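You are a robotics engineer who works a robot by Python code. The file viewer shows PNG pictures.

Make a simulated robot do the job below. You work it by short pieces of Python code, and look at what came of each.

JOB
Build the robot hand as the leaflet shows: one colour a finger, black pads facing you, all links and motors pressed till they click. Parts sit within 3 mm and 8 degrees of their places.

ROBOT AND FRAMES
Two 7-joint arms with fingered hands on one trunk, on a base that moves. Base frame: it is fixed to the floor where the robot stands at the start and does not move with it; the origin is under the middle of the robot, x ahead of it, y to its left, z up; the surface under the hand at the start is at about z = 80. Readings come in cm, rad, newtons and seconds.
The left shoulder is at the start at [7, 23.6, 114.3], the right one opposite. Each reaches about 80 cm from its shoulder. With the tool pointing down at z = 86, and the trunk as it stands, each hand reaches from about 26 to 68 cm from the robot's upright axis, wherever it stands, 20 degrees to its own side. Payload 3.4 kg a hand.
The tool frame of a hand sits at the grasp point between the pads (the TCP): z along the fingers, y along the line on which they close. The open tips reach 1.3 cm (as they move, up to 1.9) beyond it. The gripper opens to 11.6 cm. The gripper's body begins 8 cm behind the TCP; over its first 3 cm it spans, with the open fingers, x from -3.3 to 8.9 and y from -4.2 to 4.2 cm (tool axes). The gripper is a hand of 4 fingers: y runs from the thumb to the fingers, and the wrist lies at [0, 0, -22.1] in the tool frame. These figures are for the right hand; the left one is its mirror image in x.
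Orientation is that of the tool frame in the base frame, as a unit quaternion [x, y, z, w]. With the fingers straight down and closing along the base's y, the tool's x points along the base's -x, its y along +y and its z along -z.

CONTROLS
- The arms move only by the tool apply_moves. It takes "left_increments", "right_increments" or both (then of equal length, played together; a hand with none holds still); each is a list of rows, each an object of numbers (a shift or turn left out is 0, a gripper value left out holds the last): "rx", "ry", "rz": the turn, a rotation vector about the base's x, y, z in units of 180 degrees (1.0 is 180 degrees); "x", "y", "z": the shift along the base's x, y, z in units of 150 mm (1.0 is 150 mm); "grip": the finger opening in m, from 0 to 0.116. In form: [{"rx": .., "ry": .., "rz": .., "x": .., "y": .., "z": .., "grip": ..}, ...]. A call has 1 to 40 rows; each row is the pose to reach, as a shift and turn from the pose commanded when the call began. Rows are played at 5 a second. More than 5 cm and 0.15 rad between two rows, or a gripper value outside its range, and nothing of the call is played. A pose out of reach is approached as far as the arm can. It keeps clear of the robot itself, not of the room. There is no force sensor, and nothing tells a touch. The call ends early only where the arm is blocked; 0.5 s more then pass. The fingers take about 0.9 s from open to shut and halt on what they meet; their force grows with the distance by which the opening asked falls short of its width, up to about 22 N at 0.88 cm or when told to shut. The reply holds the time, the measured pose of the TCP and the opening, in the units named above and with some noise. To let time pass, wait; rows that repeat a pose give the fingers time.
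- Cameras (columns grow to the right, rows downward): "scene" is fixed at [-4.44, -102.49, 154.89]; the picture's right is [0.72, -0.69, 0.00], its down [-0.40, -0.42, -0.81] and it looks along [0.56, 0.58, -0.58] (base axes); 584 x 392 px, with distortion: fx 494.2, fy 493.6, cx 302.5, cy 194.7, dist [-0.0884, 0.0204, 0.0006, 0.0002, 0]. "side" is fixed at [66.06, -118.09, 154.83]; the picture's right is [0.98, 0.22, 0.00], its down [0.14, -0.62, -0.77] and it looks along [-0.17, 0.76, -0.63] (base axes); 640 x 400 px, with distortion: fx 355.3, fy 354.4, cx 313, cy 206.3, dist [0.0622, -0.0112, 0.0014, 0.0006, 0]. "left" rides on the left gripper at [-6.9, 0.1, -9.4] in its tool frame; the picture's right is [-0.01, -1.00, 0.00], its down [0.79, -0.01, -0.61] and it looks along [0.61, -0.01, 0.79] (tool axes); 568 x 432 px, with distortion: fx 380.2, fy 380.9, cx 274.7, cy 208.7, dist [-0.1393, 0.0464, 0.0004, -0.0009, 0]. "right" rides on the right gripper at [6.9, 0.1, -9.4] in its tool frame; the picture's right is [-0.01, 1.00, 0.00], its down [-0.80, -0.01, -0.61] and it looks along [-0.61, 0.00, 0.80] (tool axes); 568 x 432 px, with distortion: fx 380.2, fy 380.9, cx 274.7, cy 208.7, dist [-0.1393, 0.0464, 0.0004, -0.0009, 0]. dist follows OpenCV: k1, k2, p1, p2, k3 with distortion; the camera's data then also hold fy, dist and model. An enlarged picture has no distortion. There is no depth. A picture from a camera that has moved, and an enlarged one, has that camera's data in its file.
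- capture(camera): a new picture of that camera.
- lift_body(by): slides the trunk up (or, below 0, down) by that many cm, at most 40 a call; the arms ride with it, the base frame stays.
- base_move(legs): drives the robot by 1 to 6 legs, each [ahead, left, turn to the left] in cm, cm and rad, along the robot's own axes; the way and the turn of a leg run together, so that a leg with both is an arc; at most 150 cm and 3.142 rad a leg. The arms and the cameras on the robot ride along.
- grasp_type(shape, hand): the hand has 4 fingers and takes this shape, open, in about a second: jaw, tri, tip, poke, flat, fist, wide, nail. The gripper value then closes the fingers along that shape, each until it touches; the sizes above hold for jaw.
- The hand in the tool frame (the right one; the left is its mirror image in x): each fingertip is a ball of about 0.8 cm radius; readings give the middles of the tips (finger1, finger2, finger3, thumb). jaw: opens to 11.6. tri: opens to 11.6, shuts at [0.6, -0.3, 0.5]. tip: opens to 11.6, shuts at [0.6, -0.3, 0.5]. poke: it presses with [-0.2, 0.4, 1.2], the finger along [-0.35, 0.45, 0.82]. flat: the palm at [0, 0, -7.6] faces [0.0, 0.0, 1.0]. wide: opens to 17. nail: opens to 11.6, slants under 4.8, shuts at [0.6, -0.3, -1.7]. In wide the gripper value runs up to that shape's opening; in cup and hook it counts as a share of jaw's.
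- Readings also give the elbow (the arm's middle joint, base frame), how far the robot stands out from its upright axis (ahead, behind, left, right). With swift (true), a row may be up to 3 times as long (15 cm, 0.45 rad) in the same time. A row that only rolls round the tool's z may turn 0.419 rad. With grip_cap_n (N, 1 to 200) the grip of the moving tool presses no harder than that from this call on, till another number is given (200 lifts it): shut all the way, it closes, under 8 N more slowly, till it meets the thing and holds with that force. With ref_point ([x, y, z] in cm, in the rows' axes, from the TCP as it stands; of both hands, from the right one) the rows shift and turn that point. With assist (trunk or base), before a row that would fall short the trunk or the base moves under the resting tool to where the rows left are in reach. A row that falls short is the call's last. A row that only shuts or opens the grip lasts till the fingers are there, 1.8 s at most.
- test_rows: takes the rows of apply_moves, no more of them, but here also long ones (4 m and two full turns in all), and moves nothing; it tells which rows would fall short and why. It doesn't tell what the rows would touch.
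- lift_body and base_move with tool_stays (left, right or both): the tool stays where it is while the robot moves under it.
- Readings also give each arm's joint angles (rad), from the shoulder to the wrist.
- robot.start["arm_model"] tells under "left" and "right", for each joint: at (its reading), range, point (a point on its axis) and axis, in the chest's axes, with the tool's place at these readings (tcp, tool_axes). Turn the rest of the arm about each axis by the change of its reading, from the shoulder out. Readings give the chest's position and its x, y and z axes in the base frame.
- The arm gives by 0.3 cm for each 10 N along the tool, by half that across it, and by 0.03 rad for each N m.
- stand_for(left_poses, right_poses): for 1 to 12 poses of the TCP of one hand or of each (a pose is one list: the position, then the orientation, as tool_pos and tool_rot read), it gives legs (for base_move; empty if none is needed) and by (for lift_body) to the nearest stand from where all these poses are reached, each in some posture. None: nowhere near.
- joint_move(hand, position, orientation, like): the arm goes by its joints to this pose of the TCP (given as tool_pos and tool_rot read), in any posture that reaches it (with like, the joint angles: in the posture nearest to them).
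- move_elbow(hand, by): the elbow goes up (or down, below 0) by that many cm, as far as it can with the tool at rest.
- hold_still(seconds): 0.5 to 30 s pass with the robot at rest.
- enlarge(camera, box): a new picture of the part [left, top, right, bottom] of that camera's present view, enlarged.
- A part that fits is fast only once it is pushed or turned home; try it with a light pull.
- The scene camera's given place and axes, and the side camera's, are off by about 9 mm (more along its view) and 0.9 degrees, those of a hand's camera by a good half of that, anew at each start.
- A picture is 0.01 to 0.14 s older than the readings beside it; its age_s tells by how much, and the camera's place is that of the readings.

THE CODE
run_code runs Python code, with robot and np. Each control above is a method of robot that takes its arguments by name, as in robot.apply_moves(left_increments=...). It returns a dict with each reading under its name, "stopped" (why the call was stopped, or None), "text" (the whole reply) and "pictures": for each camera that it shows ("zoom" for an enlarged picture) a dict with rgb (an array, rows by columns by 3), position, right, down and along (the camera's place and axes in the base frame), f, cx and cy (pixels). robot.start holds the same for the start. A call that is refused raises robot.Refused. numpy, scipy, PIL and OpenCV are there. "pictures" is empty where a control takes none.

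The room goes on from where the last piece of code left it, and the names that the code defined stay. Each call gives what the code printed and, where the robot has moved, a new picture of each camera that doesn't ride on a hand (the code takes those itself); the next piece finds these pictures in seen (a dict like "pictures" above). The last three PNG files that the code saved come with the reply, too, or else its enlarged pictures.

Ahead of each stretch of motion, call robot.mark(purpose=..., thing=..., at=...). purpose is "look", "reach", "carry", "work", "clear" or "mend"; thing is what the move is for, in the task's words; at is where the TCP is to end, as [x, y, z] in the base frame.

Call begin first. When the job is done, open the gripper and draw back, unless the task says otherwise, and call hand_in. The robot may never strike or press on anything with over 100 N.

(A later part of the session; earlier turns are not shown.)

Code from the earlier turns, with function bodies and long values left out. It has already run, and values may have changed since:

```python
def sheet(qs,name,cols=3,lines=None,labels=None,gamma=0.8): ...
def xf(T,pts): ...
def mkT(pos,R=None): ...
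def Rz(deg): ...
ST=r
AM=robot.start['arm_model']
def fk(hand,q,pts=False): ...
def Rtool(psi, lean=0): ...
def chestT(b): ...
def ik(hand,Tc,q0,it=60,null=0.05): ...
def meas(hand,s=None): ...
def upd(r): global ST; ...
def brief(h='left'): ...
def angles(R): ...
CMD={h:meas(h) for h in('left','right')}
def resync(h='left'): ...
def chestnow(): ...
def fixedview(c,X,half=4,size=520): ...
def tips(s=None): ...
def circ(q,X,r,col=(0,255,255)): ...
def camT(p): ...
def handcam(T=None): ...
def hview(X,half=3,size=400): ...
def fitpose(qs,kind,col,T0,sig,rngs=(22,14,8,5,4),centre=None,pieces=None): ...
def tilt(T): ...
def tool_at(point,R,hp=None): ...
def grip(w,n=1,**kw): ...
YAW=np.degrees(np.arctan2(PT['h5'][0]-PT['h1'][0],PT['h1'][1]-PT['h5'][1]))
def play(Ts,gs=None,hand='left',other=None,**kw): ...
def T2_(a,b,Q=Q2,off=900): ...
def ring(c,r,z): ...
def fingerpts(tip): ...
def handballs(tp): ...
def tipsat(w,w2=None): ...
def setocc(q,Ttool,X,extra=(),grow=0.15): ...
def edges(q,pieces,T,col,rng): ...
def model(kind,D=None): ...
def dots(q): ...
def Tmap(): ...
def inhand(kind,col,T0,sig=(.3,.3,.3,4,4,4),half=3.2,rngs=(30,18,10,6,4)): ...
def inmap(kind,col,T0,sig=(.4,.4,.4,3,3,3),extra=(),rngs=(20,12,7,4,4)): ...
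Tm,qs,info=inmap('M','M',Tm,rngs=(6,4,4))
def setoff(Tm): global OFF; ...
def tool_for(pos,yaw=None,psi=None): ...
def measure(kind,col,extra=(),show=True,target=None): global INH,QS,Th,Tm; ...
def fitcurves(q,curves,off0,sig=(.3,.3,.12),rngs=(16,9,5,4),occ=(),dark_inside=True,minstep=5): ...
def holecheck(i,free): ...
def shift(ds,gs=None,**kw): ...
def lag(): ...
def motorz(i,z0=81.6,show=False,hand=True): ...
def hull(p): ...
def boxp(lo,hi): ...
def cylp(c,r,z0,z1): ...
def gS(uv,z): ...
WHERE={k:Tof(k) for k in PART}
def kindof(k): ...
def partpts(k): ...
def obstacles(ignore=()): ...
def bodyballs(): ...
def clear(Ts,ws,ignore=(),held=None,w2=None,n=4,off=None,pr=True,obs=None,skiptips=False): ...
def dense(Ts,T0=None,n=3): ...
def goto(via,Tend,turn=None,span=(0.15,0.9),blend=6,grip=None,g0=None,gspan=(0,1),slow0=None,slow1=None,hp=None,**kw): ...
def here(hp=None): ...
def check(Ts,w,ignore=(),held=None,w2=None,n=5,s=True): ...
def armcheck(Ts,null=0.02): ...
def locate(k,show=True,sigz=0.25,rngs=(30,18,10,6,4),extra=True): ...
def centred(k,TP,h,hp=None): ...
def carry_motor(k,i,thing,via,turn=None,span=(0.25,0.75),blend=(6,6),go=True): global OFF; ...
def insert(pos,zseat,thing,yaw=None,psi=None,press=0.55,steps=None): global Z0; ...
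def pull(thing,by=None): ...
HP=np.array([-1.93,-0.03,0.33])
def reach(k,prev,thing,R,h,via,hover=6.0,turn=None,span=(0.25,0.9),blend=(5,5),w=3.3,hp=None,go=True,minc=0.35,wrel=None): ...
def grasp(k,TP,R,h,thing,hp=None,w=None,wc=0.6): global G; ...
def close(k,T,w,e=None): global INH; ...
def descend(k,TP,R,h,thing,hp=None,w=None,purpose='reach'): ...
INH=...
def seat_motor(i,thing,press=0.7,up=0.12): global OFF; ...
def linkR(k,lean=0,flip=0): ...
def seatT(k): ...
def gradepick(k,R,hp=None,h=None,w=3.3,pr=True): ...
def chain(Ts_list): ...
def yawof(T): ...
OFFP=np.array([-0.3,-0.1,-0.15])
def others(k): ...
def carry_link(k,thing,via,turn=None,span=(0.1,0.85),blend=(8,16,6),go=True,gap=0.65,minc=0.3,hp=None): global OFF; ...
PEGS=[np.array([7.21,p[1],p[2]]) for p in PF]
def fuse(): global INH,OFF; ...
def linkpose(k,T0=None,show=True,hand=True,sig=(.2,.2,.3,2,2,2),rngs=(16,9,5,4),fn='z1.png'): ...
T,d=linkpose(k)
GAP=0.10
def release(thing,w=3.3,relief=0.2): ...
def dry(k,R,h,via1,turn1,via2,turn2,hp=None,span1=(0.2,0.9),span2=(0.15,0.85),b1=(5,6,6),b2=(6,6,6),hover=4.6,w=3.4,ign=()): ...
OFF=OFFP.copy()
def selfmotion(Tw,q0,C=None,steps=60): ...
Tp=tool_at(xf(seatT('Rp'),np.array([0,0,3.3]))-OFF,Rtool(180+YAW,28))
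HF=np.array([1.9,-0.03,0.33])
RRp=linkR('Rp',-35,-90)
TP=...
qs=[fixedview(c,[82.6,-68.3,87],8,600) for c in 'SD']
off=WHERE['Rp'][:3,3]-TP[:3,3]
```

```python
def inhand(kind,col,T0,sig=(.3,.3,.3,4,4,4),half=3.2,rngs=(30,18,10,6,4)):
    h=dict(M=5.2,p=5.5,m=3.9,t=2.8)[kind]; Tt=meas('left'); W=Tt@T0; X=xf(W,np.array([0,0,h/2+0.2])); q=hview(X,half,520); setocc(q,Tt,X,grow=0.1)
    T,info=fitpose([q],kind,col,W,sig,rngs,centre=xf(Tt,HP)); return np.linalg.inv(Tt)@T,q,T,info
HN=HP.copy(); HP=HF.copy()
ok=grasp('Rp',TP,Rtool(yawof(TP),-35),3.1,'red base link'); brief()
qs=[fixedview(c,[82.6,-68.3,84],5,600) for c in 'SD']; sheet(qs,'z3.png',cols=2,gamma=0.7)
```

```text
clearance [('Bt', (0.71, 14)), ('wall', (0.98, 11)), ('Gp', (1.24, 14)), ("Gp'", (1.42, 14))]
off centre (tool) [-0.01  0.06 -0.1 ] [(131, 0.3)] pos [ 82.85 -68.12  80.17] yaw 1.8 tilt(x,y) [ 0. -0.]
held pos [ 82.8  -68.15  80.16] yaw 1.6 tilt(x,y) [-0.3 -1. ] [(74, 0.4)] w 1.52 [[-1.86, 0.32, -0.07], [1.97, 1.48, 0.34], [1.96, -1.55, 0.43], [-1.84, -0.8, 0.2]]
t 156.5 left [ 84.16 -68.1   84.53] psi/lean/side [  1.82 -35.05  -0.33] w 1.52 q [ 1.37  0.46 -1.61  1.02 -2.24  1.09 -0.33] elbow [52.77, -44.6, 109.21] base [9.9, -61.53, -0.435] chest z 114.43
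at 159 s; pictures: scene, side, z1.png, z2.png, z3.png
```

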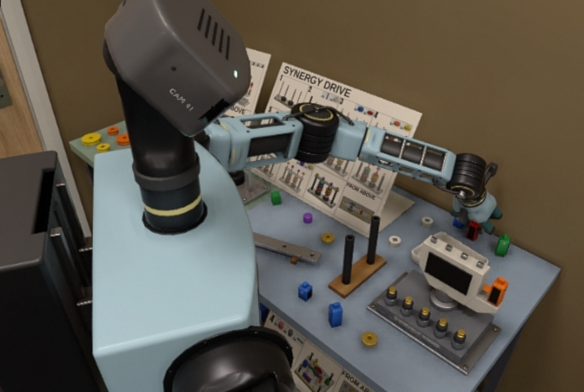

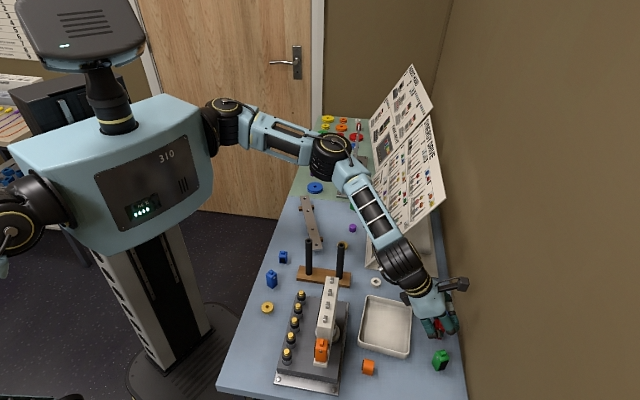

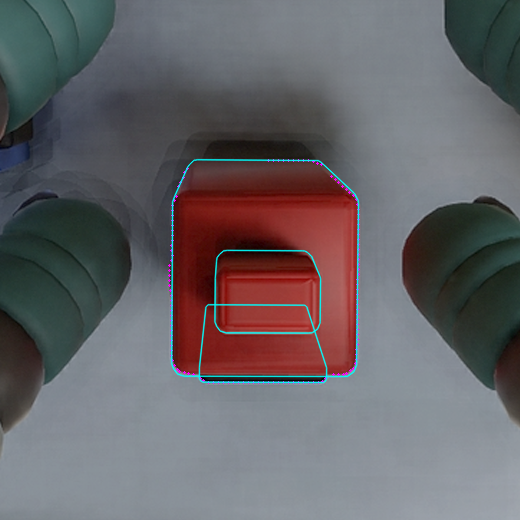

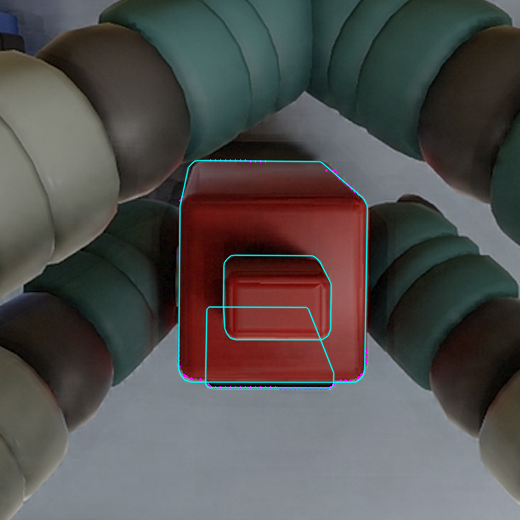

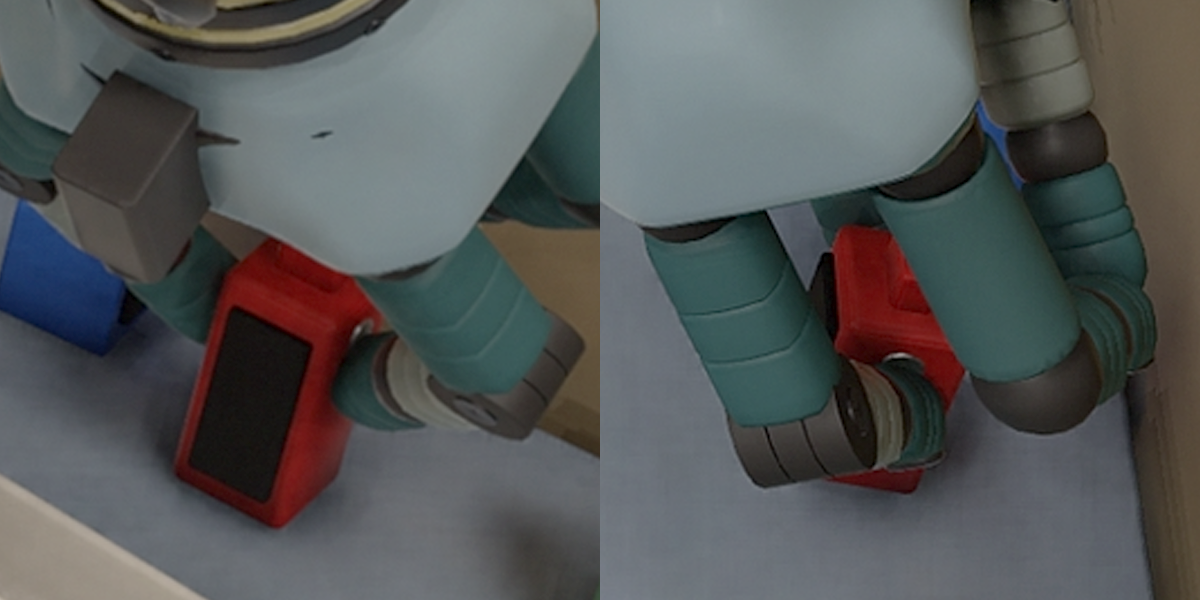

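```python
OFFP=np.array([-0.3,-0.15,-0.2])
carry_link('Rp','red base link',lambda p,c:[p+[-1,0,21],c+[0,0,3.5]],blend=(12,3))
```

```text
clearance [('peg1', (0.73, 38)), ('wall', (1.17, 0)), ('peg2', (1.46, 38)), ('palm', (1.66, 38)), ('Bt', (2.5, 0))]
15 rows: every row is in reach
arm [('peg1', (4.1, 0)), ('palm', (4.2, 0))] end q [ 1.99  0.56 -1.82  1.99 -1.85  1.59  0.32] q7 range -0.39 0.32
t 164.7 left [ 60.31 -70.96 101.52] psi/lean/side [  2.73 -35.4   -0.87] w 1.52 q [ 1.71  0.59 -1.54  2.01 -2.02  1.79  0.26] elbow [53.04, -41.4, 118.14] base [9.9, -61.53, -0.435] chest z 114.41
hand pos [ 58.99 -71.15  97.1 ] yaw 2.2 tilt(x,y) [-0.9  0.6] [(91, 0.4)] | map pos [ 58.85 -71.2   97.03] yaw 2.7 tilt(x,y) [-0.4  0.5] [(175, 0.4), (69, 0.5)] | OFF [-0.12 -0.05 -0.07] | in tool [ 2.51 -0.07  1.18]
error to target [ 0.25 -0.03  1.53]
at 167 s; pictures: scene, side, z1.png
```

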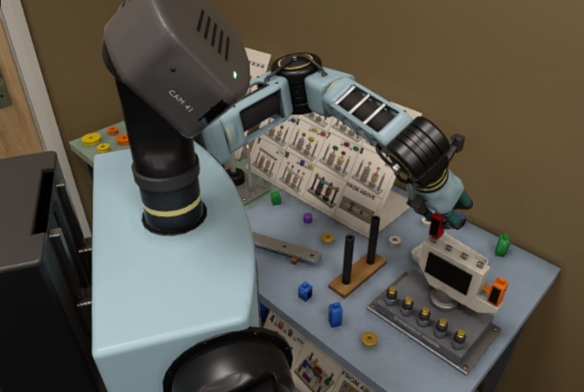

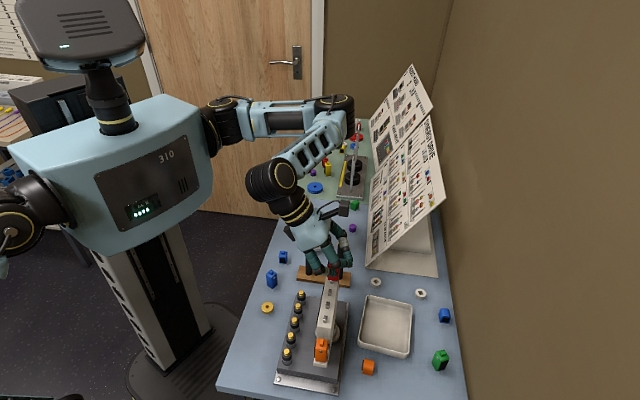

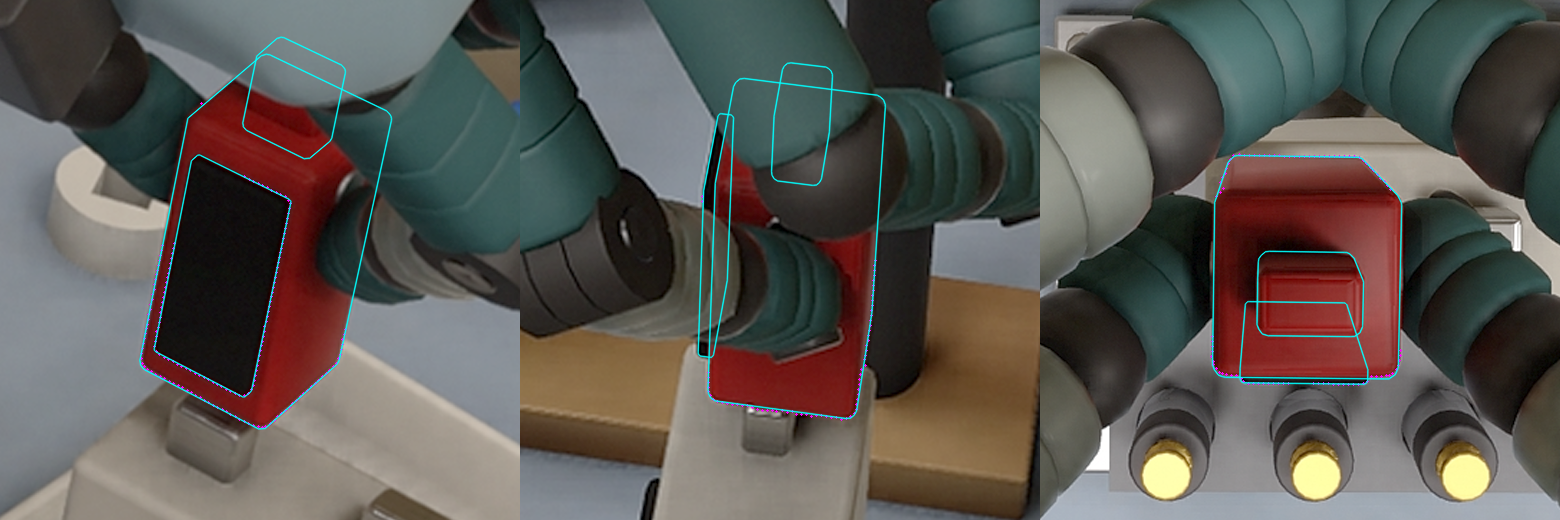

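```python
def seat_link(k,thing,press=0.62,up=0.17,tol=0.07):
    global Tm,INH,OFF
    S=seatT(k); fuse()
    for it in range(3):
        err=(np.linalg.inv(S)@Tm); z0=err[2,3]; tl=np.degrees(np.arccos(min(1,err[2,2]))); ya=abs(np.degrees(np.arctan2(err[1,0],err[0,0])))
        if np.abs(err[:2,3]).max()<(0.12 if it==0 else tol) and tl<2.5 and ya<3: break
        if it==2 or np.abs(err[:2,3]).max()>0.6: print('not aligned',tilt(err)); return False
        resync(); zt=max(1.12,z0-0.35); Ts=[tool_for(S[:3,3]+[0,0,z],yaw=YAW) for z in ((z0+zt)/2,zt)]
        robot.mark(purpose='carry',thing=thing,at=(Ts[-1][:3,3]-[0,0,zt]).round(1).tolist())
        play(Ts); Tm,d=linkpose(k,mkT(S[:3,3]+[0,0,zt],S[:3,:3]),sig=(.3,.3,.3,1.5,1.5,1.5)); fuse()
    resync(); z0=Tm[2,3]-S[2,3]
    zs=([z0-0.2] if z0>1.35 else [])+[min(1.0,z0-0.1),0.7,0.4,0.05,-press*0.55,-press]
    Ts=[tool_for(S[:3,3]+[0,0,z],yaw=YAW) for z in zs]
    robot.mark(purpose='work',thing=thing,at=Ts[-3][:3,3].round(1).tolist())
    play(Ts); print('pressed: lag',lag(),'w',ST['left_width']); T,d=linkpose(k)
    if abs(d[2])>0.05: return False
    pull(thing,by=press+up); T,d=linkpose(k); WHERE[k]=T.copy()
    return abs(d[2])<0.05
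ok=seat_link('Rp','red base link'); print(ok)
```

```text
Rp from its seat: pos [ 0.02 -0.09  1.13] yaw 0.2 tilt(x,y) [ 0.1 -0.1] [(203, 0.4), (82, 0.4)]
Rp from its seat: pos [-0.06 -0.    1.11] yaw 0.2 tilt(x,y) [ 0.1 -0.1] [(197, 0.5), (79, 0.5)]
pressed: lag [-0.01  0.14  0.4 ] w 1.51
Rp from its seat: pos [ 0.01 -0.01  0.  ] yaw -0.2 tilt(x,y) [-0.3  0. ] [(182, 0.5), (79, 0.3)]
pulled: lag [ 0.21  0.12 -0.35] hand rose 0.04
Rp from its seat: pos [ 0.01 -0.01  0.  ] yaw -0.2 tilt(x,y) [-0.2 -0.1] [(195, 0.5), (75, 0.3)]
True
at 175 s; pictures: scene, side, z1.png
```

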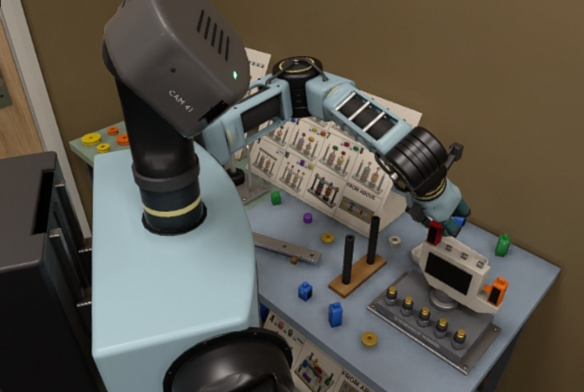

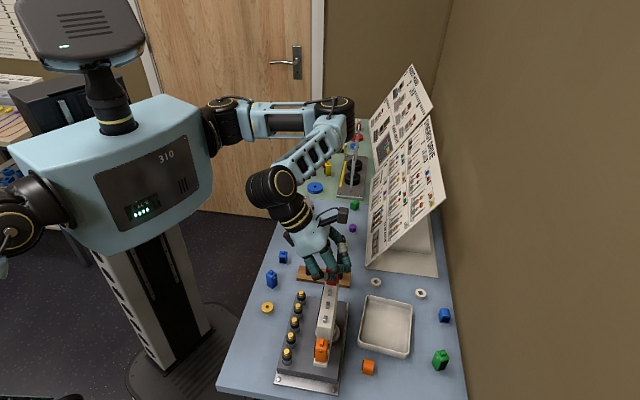

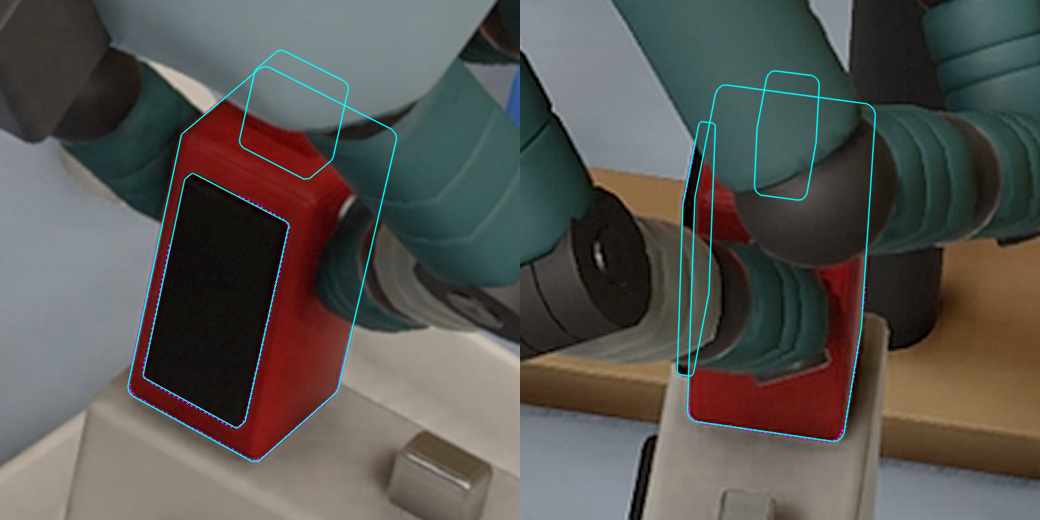

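```python
HP=HN.copy(); OFF=OFFP.copy()
def release(thing,w=3.3,relief=0.22):
    robot.mark(purpose='clear',thing=thing,at=meas('left')[:3,3].round(1).tolist()); shift([[0,0,-relief]],[w])
TP=reach('Bp',('Rp','red base link'),'blue base link',linkR('Bp',10),3.3,lambda p,c:[p+[0,0,7.5],c+[3,-1,17]],hover=5.0,blend=(3,9),span=(0.16,0.8),w=3.4,minc=0.3,go=False)
```

```text
clearance [('peg1', (1.8, 0)), ('peg2', (1.82, 0)), ("Bp'", (1.94, 47)), ('peg3', (2.2, 0)), ('palm', (2.73, 0))]
clearance [('Rp', (0.62, 0))]
16 rows: every row is in reach
arm [("Rp'", (7.3, 14)), ('peg1', (9.6, 15))] end q [ 1.71  0.81 -1.83  2.33 -1.43  1.41 -0.13] q7 range -0.18 0.27
at 177 s; pictures: scene, side
```

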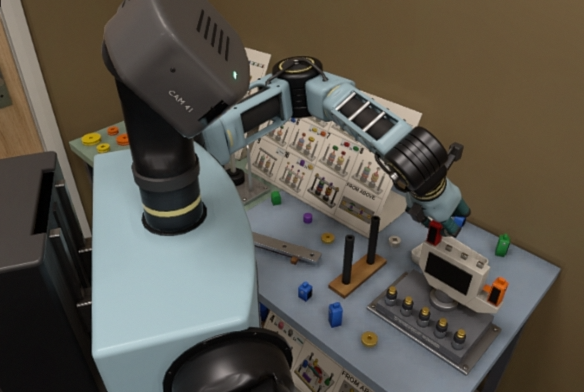

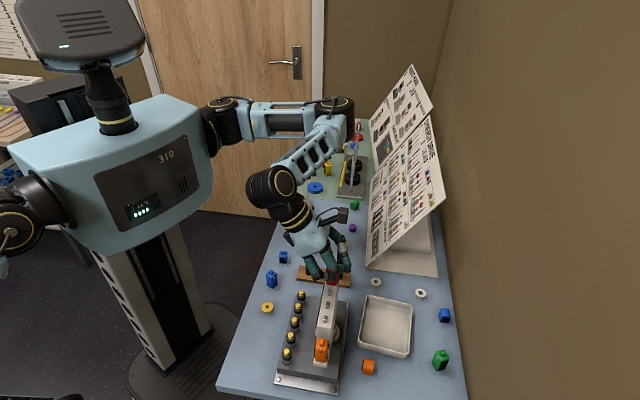

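```python
TP=reach('Bp',('Rp','red base link'),'blue base link',linkR('Bp',10),3.3,lambda p,c:[p+[0,0,6.5],c+[3,-1,15]],hover=5.0,blend=(3,9),span=(0.16,0.8),w=3.4,minc=0.3)
T,d=linkpose('Rp',hand=False,fn='z3.png')
if TP is not None and np.abs(WHERE['Bp'][:3,3]-TP[:3,3]).max()<0.7 and abs(d[2])<0.05:
    ok=grasp('Bp',TP,Rtool(yawof(TP)+90,10),3.3,'blue base link'); brief()
```

```text
clearance [('peg1', (1.79, 0)), ('peg2', (1.81, 0)), ("Bp'", (1.94, 47)), ('peg3', (2.2, 0)), ('palm', (2.72, 0))]
clearance [('Rp', (0.62, 0))]
16 rows: every row is in reach
arm [("Rp'", (7.3, 14)), ('peg1', (9.6, 15))] end q [ 1.71  0.81 -1.83  2.33 -1.44  1.41 -0.13] q7 range -0.19 0.28
t 184.3 left [ 40.74 -62.2   89.13] psi/lean/side [-26.69  10.11  -0.16] w 3.42 q [ 1.48  0.85 -1.61  2.34 -1.51  1.55 -0.12] elbow [51.96, -33.97, 112.27] base [9.9, -61.53, -0.435] chest z 114.37
Bp pos [ 42.32 -63.36  80.3 ] yaw -116.6 tilt(x,y) [-0.  0.] [(195, 0.5)] OFF here [-0.26 -0.03 -0.3 ]
Rp from its seat: pos [ 0.   -0.01 -0.01] yaw -0.4 tilt(x,y) [-0.1  0. ] [(339, 0.4), (202, 0.6)]
clearance [("Bm'", (1.92, 11)), ('Bm', (2.33, 11)), ('table', (2.43, 11)), ('n2', (2.57, 11))]
off centre (tool) [-0.   -0.04  0.  ] [(211, 0.4)] pos [ 42.37 -63.26  80.13] yaw -116.4 tilt(x,y) [-0.  0.]
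held pos [ 42.37 -63.23  80.16] yaw -116.7 tilt(x,y) [0.7 2.5] [(158, 0.5)] w 1.4 [[-2.0, 1.81, 0.47], [1.88, 0.42, 0.11], [1.93, -0.63, 0.09], [-1.75, -1.48, 0.41]]
t 186.6 left [ 40.78 -62.28  84.1 ] psi/lean/side [-26.69  10.11  -0.16] w 1.4 q [ 1.41  0.83 -1.72  2.29 -1.66  1.46 -0.14] elbow [52.16, -34.66, 110.5] base [9.9, -61.53, -0.435] chest z 114.52
at 187 s; pictures: scene, side, z3.png, z1.png, z2.png
```

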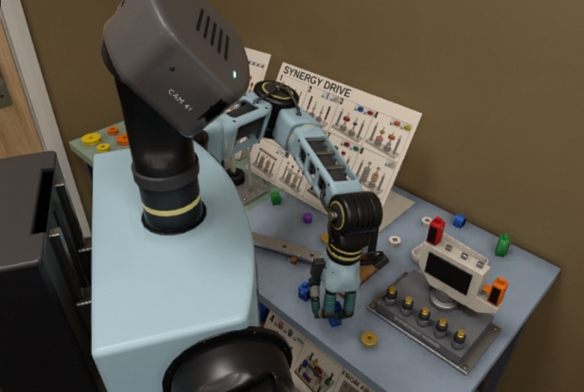

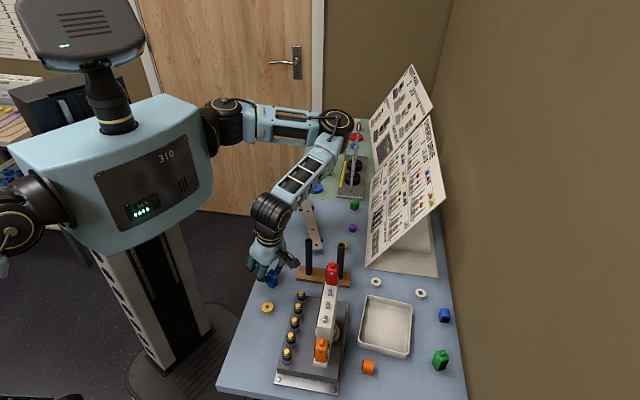

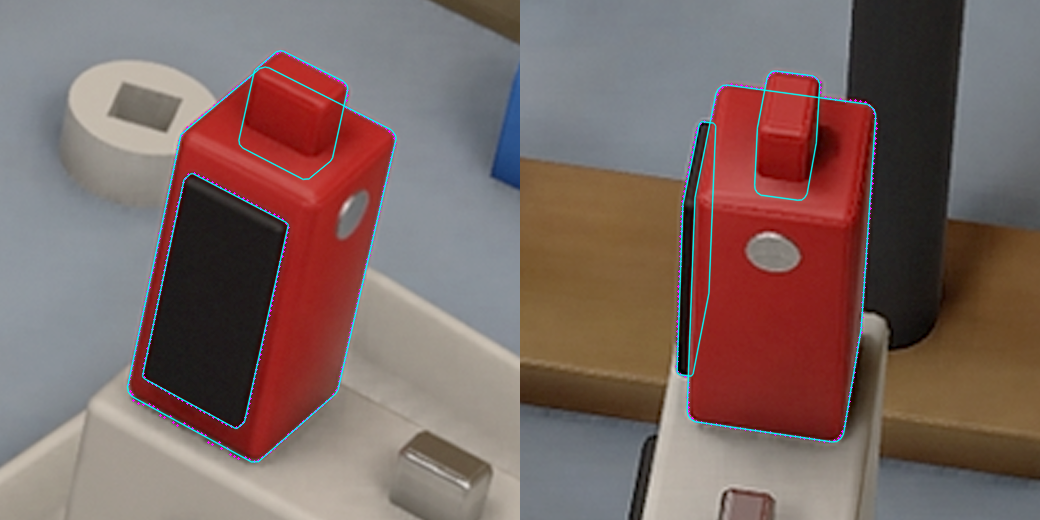

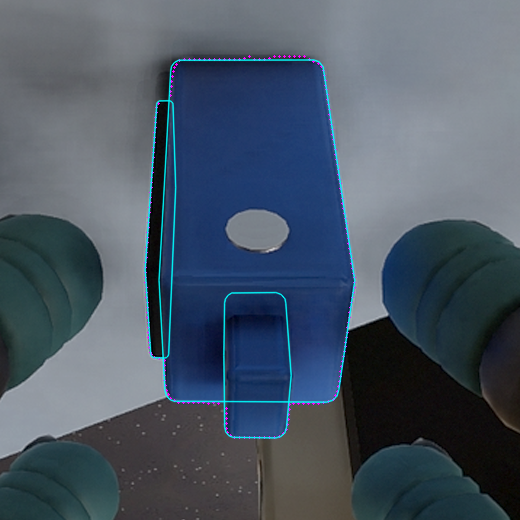

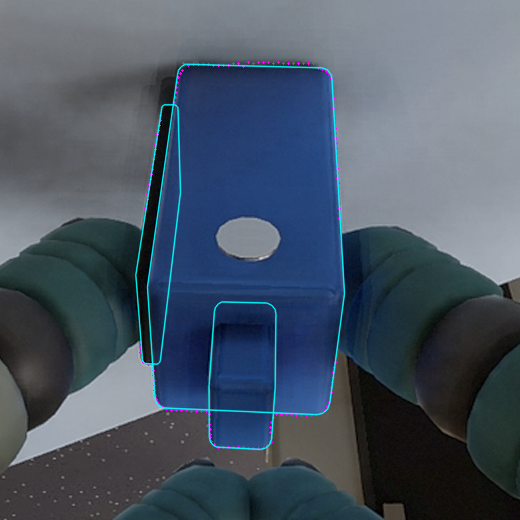

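```python
HN=np.array([-1.93,0.10,0.33]); HP=HN.copy(); OFFP=np.array([-0.25,-0.15,-0.18])
carry_link('Bp','blue base link',lambda p,c:[p+[0,0,9],c+[-8,0,3.5],c+[0,0,3]],turn=119,span=(0.1,0.8),blend=(5,5,2))
```

```text
clearance [('peg2', (0.74, 62)), ('Rp', (0.86, 62)), ("Rp'", (1.37, 57)), ('peg3', (1.45, 62)), ('peg1', (1.49, 60))]
23 rows: every row is in reach
arm [('palm', (7.1, 0)), ("Rp'", (7.1, 3))] end q [ 1.86  0.55 -1.69  1.56 -1.3   1.43  1.48] q7 range -0.13 1.63
t 191.8 left [ 59.14 -75.86 101.35] psi/lean/side [92.3  10.21  0.69] w 1.34 q [ 1.76  0.56 -1.56  1.58 -1.39  1.5   1.5 ] elbow [52.87, -41.92, 119.17] base [9.9, -61.53, -0.435] chest z 114.5
hand pos [ 59.14 -74.08  97.44] yaw 2.1 tilt(x,y) [-1.1  1.1] [(106, 0.4)] | map pos [ 58.84 -74.27  97.11] yaw 2.2 tilt(x,y) [-1.3 -0.1] [(170, 0.4), (47, 0.8)] | OFF [-0.3  -0.21 -0.33] | in tool [-2.13 -0.06  1.56]
error to target [ 0.11 -0.03  1.6 ]
at 192 s; pictures: scene, side, z1.png
```

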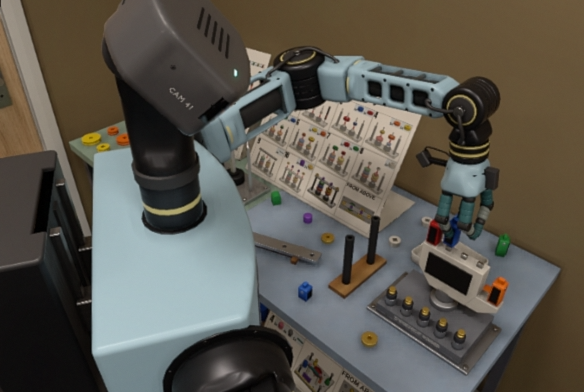

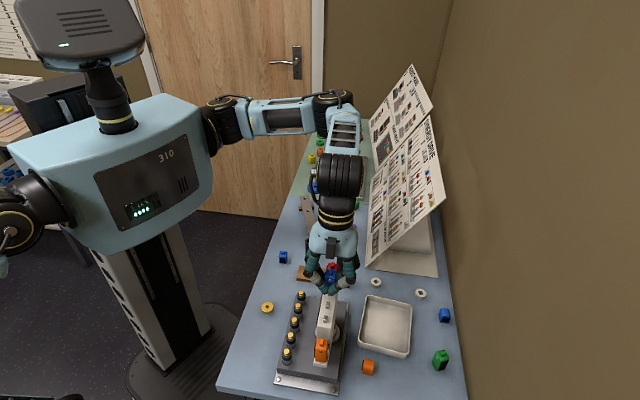

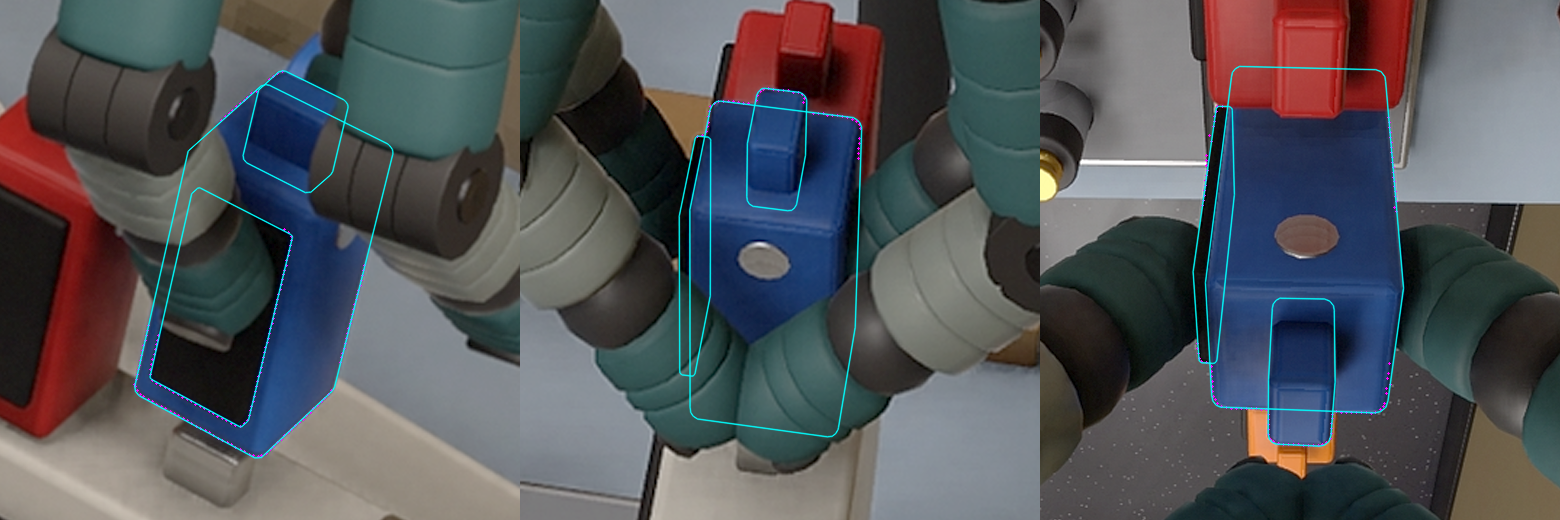

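```python
def seat_link(k,thing,press=0.62,up=0.14,tol=0.16):
    global Tm,INH,OFF
    S=seatT(k); fuse()
    for it in range(3):
        err=(np.linalg.inv(S)@Tm); z0=err[2,3]; tl=np.degrees(np.arccos(min(1,err[2,2]))); ya=abs(np.degrees(np.arctan2(err[1,0],err[0,0])))
        if np.abs(err[:2,3]).max()<tol and tl<3 and ya<3: break
        if it==2 or np.abs(err[:2,3]).max()>0.6: print('not aligned',tilt(err)); return False
        resync(); zt=max(1.15,z0-0.35); Ts=[tool_for(S[:3,3]+[0,0,z],yaw=YAW) for z in ((z0+zt)/2,zt)]
        robot.mark(purpose='carry',thing=thing,at=(Ts[-1][:3,3]-[0,0,zt]).round(1).tolist())
        play(Ts); Tm,d=linkpose(k,mkT(S[:3,3]+[0,0,zt],S[:3,:3]),sig=(.3,.3,.3,1.5,1.5,1.5)); fuse()
    resync(); z0=Tm[2,3]-S[2,3]
    zs=([z0-0.2] if z0>1.35 else [])+[min(1.0,z0-0.1),0.7,0.4,0.05,-press*0.55,-press]
    Ts=[tool_for(S[:3,3]+[0,0,z],yaw=YAW) for z in zs]
    robot.mark(purpose='work',thing=thing,at=Ts[-3][:3,3].round(1).tolist())
    play(Ts); print('pressed: lag',lag(),'w',ST['left_width']); T,d=linkpose(k)
    if abs(d[2])>0.05: return False
    pull(thing,by=press+up); T,d=linkpose(k); WHERE[k]=T.copy()
    return abs(d[2])<0.05
ok=seat_link('Bp','blue base link'); print(ok)
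```

```text
pressed: lag [ 0.02 -0.01  0.37] w 1.47
Bp from its seat: pos [ 0.03  0.01 -0.01] yaw 0.3 tilt(x,y) [-0.4 -0.2] [(138, 0.5), (51, 0.9)]
pulled: lag [-0.06 -0.07 -0.33] hand rose 0.06
Bp from its seat: pos [ 0.02  0.01 -0.  ] yaw 0.2 tilt(x,y) [-0.4 -0.2] [(134, 0.5), (53, 1.0)]
True
at 195 s; pictures: scene, side, z1.png
```

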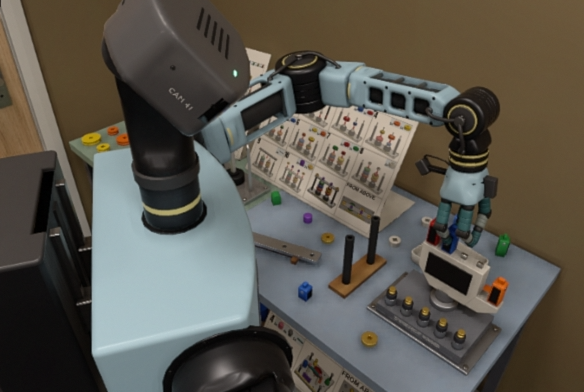

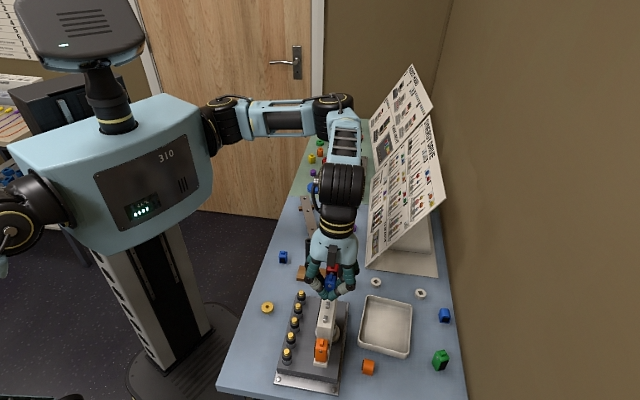

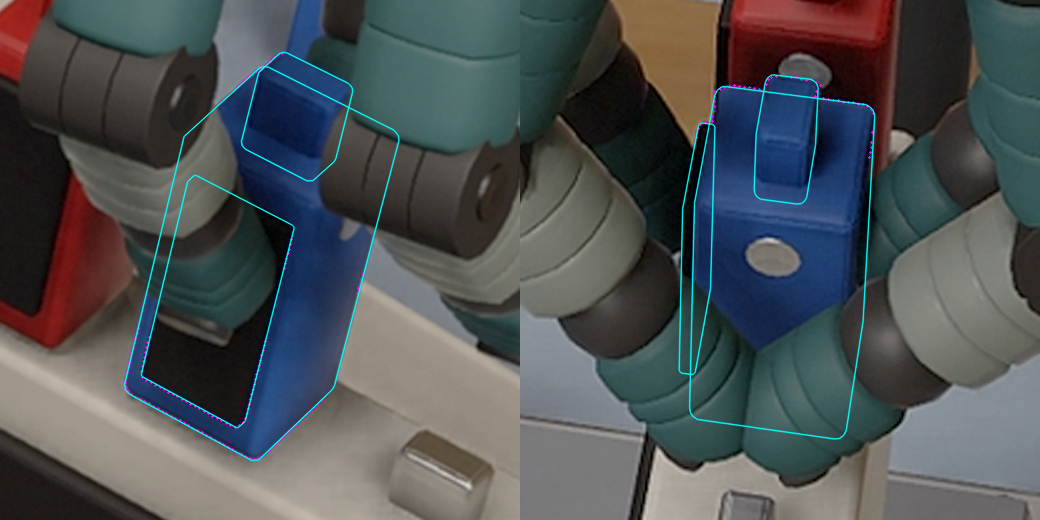

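```python
def armclear(Pw,obs):
    X=np.array([Pw[3]+(Pw[5]-Pw[3])*t for t in np.linspace(0,1,12)]); r=np.array([6.2,6,5.2,4.6,4.3,4.3,4.3,4.3,4.3,4.5,5,5.])
    ds={k:((X@eq[:,:3].T+eq[:,3]).max(1)-r).min() for k,eq in obs.items()}; k=min(ds,key=ds.get); return k,round(float(ds[k]),1)
def trystand(b,Ts,q0=None,pr=True):
    C=chestT(b); C[:3,3]+=[-0.2,-0.25,0.1]; q=np.array(q0 if q0 is not None else ST['left_joint angles']); obs=obstacles(); out=[]
    for T in Ts:
        q,e,P_=ik('left',np.linalg.inv(C)@T,q,it=25,null=0.01); Pw=xf(C,P_)
        out.append((round(e,2),round(float(np.linalg.norm(P_[5]-P_[1])),1),armclear(Pw,obs),Pw[3].round(0).tolist(),q.round(2).tolist()))
    if pr:
        print(b)
        for o in out: print('    ',o)
    return out
for lean in (-32,-40):
    G,a=gradepick('Gp',linkR('Gp',lean,180),hp=HF,h=3.3); print(lean,a)
    G[:3,3]-=OFF; mid=mkT(G[:3,3]+[-8,0,20],Rtool(-20,lean))
    Tp=tool_at(xf(seatT('Gp'),np.array([0,0,3.3]))-OFF,Rtool(YAW-90,lean),HF)
    for b in ([10,-72,-25,0],[9.5,-63,-40,0],[10,-74,-25,6],[10,-70,-33,6],[10,-72,-33,10]): trystand(b,[mid,G,mid,Tp],pr=False); o=trystand(b,[mid,G,mid,Tp],pr=False); print(b,o[1],'|',o[3][:3],o[3][4])
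```

```text
-32 [('wall', (0.42, 0)), ('tray', (2.18, 0)), ('wall', (0.7, 0))]
[10, -72, -25, 0] (np.float64(0.0), 55.7, ("Bp'", 1.7), [53.0, -59.0, 111.0], [1.46, 0.33, -1.8, 0.77, -2.03, 1.24, -0.06]) | (np.float64(0.0), 35.6, ("Rp'", 12.7)) [1.69, 1.14, -1.55, 2.02, -1.35, 1.12, -1.8]
[9.5, -63, -40, 0] (np.float64(0.0), 54.7, ("Bp'", 2.6), [56.0, -56.0, 111.0], [1.48, 0.54, -1.81, 0.88, -2.03, 1.3, 0.09]) | (np.float64(0.0), 34.1, ("Rp'", 12.7)) [1.73, 1.28, -1.59, 2.09, -1.45, 1.11, -1.59]
[10, -74, -25, 6] (np.float64(0.0), 56.2, ("Rp'", 2.6), [52.0, -61.0, 114.0], [1.35, 0.32, -1.8, 0.69, -2.07, 1.12, -0.05]) | (np.float64(0.0), 34.6, ("Bp'", 13.2)) [1.59, 1.22, -1.63, 2.06, -1.43, 0.99, -1.86]
[10, -70, -33, 6] (np.float64(0.0), 54.9, ('Bp', 3.2), [55.0, -59.0, 115.0], [1.36, 0.49, -1.81, 0.85, -2.09, 1.17, 0.08]) | (np.float64(0.0), 32.9, ("Bp'", 13.2)) [1.61, 1.33, -1.65, 2.14, -1.5, 0.98, -1.74]
[10, -72, -33, 10] (np.float64(0.0), 55.4, ("Rp'", 3.4), [54.0, -60.0, 117.0], [1.28, 0.5, -1.82, 0.8, -2.12, 1.09, 0.08]) | (np.float64(0.0), 32.6, ("Bp'", 13.2)) [1.53, 1.39, -1.7, 2.15, -1.55, 0.88, -1.81]
-40 [('wall', (0.69, 0)), ('tray', (1.97, 0)), ('wall', (0.98, 0))]
[10, -72, -25, 0] (np.float64(0.0), 54.6, ("Bp'", 0.8), [53.0, -59.0, 111.0], [1.47, 0.34, -1.86, 0.89, -2.17, 1.26, 0.11]) | (np.float64(0.0), 34.4, ("Bp'", 11.4)) [1.7, 1.24, -1.61, 2.07, -1.29, 0.95, -1.89]
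[9.5, -63, -40, 0] (np.float64(0.0), 53.8, ("Rp'", 1.2), [56.0, -57.0, 111.0], [1.48, 0.53, -1.87, 0.96, -2.16, 1.33, 0.22]) | (np.float64(0.0), 32.5, ("Bp'", 11.3)) [1.75, 1.39, -1.66, 2.15, -1.44, 0.93, -1.65]
[10, -74, -25, 6] (np.float64(0.0), 55.3, ("Rp'", 1.0), [52.0, -61.0, 114.0], [1.35, 0.34, -1.87, 0.81, -2.23, 1.15, 0.14]) | (np.float64(0.0), 33.9, ("Bp'", 11.5)) [1.62, 1.31, -1.72, 2.1, -1.35, 0.82, -1.98]
[10, -70, -33, 6] (np.float64(0.0), 54.1, ("Rp'", 2.0), [55.0, -59.0, 114.0], [1.36, 0.49, -1.87, 0.94, -2.24, 1.21, 0.24]) | (np.float64(0.0), 32.0, ("Bp'", 11.5)) [1.63, 1.43, -1.73, 2.18, -1.44, 0.8, -1.85]
[10, -72, -33, 10] (np.float64(0.0), 54.6, ("Bp'", 1.9), [54.0, -61.0, 116.0], [1.28, 0.49, -1.88, 0.89, -2.28, 1.13, 0.26]) | (np.float64(0.0), 32.0, ("Bp'", 11.5)) [1.55, 1.48, -1.78, 2.17, -1.47, 0.71, -1.94]
at 195 s; pictures: none, as the robot has not moved
```

```python
def basenow():
    ax=np.array(ST['chest axes'][0]); b=ST['robot x, y, heading']; return (b[0],b[1],np.degrees(b[2]))
def baseT(b): return mkT([b[0],b[1],0],Rz(b[2]))
def ride(b1,T,n=8,b0=None):
    b0=np.array(b0 or basenow()); b1=np.array(b1[:3],float); rel=np.linalg.inv(baseT(b0))@T
    return [baseT(b0+(b1-b0)*t)@rel for t in np.linspace(0,1,n)]
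def drive(x,y,hd,**kw):
    bx,by,bh=ST['robot x, y, heading']
    dh=np.radians(hd)-bh; d=Rz(-np.degrees(bh+dh/2))[:2,:2]@np.array([x-bx,y-by]); k=1 if abs(dh)<1e-4 else (dh/2)/np.sin(dh/2)
    leg=[float(d[0]*k),float(d[1]*k),float(dh)]; print('leg',np.round(leg,2))
    r=upd(robot.base_move(legs=[leg],**kw)); resync('left'); resync('right'); print(r['robot x, y, heading'],r['chest position'],r['time_s'])
BG=(10,-68.3,-33); RGp=linkR('Gp',-33,180); OFF=OFFP.copy()
X=xf(WHERE['Gp'],np.array([0,0,3.3]))-OFF
Tw=tool_at(X+[-7,-1,20],RGp,HF); Tpre=baseT(basenow())@np.linalg.inv(baseT(BG))@Tw; print(Tpre[:3,3],angles(Tpre[:3,:3]))
Ts,gs=goto([here()+[0,0,6]],Tpre,span=(0.2,1),blend=[3],slow0=(1,1),grip=3.2)
check(Ts,3.3,['Bp']); clear(ride(BG,Tpre),3.3)
G=tool_at(X,RGp,HF); trystand([*BG,0],[Tw,mkT(G[:3,3]+[0,0,5],G[:3,:3]),G]);
```

```text
[ 77.39 -59.5  104.79] (np.float64(35.04433276021197), np.float64(-33.0), np.float64(0.0))
clearance [('Rp', (1.03, 5)), ("Rp'", (1.45, 6)), ('peg1', (2.04, 0)), ('peg2', (2.04, 0)), ('peg3', (2.04, 0))]
16 rows: every row is in reach
arm [("Rp'", (14.4, 0)), ('Rp', (14.5, 0))] end q [ 2.01  0.59 -1.97  1.35 -1.76  1.61  0.16] q7 range 0.16 1.49
clearance [('leaf2', (3.57, 0)), ('wall', (6.33, 0)), ("Bp'", (9.06, 7)), ("Rp'", (9.08, 7))]
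[10, -68.3, -33, 0]
     (np.float64(0.0), 48.5, ("Bp'", 15.1), [55.0, -53.0, 122.0], [1.94, 0.63, -1.86, 1.36, -1.83, 1.66, 0.14])
     (np.float64(0.0), 53.2, ("Rp'", 5.2), [56.0, -56.0, 115.0], [1.62, 0.54, -1.9, 1.02, -1.97, 1.34, 0.07])
     (np.float64(0.0), 54.0, ("Rp'", 2.0), [55.0, -57.0, 112.0], [1.51, 0.5, -1.88, 0.94, -2.02, 1.27, 0.09])
at 195 s; pictures: scene, side
```

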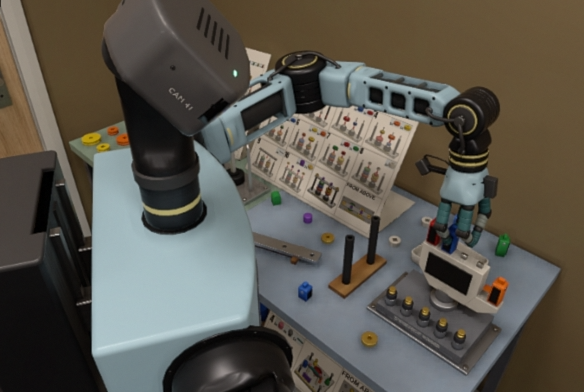

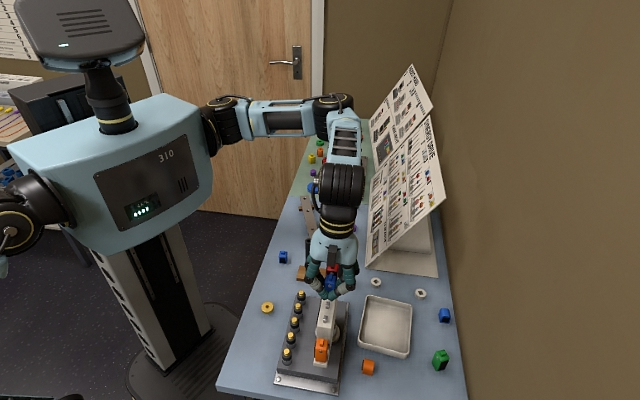

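```python
release('blue base link',3.3)
Ts,gs=goto([here()+[0,0,6]],Tpre,span=(0.2,1),blend=[3],slow0=(1,1))
robot.mark(purpose='reach',thing='green base link',at=G[:3,3].round(1).tolist())
play(Ts); drive(*BG); brief(); T,d=linkpose('Bp',hand=False,fn='z3.png')
HP=HF.copy()
TP=reach('Gp',None,'green base link',RGp,3.3,lambda p,c:[c+[-1.5,0,6]],hover=5.5,blend=(5,),span=(0,0.7),w=3.2,hp=HF,minc=0.3,wrel=3.2)
def armnow():
    T,P_,A_=fk('left',np.array(ST['left_joint angles']),True); Pw=xf(chestnow(),P_); print('arm now',armclear(Pw,obstacles()),Pw[3].round(1))
armnow()
G=tool_at(xf(TP,np.array([0,0,3.3])),RGp,HF); q,e,P_=ik('left',np.linalg.inv(chestnow())@G,ST['left_joint angles'],it=20,null=0); print('at the grasp',armclear(xf(chestnow(),P_),obstacles()),xf(chestnow(),P_[3]))
qs=[fixedview(c,[68,-74,100],16,700) for c in 'SD']; sheet(qs,'z2.png',cols=2,gamma=0.7)
```

```text
leg [ 3.37 -5.88 -0.14]
[9.54, -68.12, -0.578] [9.8, -68.46, 114.66] 201.7
t 201.7 left [ 76.93 -76.05 104.74] psi/lean/side [ 26.78 -32.97   0.04] w 3.34 q [ 1.92  0.63 -1.82  1.37 -1.86  1.69  0.15] elbow [55.08, -52.85, 122.18] base [9.54, -68.12, -0.578] chest z 114.66
Bp from its seat: pos [-0. -0. -0.] yaw -0.0 tilt(x,y) [-0.  0.] [(309, 0.5), (166, 0.9)]
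clearance [('wall', (0.5, 23)), ("Gp'", (2.45, 23)), ('Gp', (3.38, 23)), ('tray', (5.54, 23)), ('Bp', (7.17, 16))]
8 rows: every row is in reach
arm [("Rp'", (4.5, 7)), ("Bp'", (4.5, 7))] end q [ 1.61  0.53 -1.87  1.01 -1.98  1.35  0.06] q7 range 0.06 0.14
t 203.8 left [ 84.04 -74.66  90.18] psi/lean/side [ 26.92 -32.88   0.14] w 3.34 q [ 1.63  0.55 -1.89  1.04 -1.97  1.35  0.07] elbow [55.71, -56.11, 115.11] base [9.54, -68.12, -0.578] chest z 114.66
Gp pos [ 82.84 -75.4   80.14] yaw 117.2 tilt(x,y) [0. 0.] [(109, 0.2)] OFF here [-0.23 -0.19 -0.14]
arm now ("Bp'", 5.4) [ 55.6 -55.8 115.2]
at the grasp ("Bp'", 2.1) [ 55.27 -57.37 112.33]
at 204 s; pictures: scene, side, z3.png, z1.png, z2.png
```

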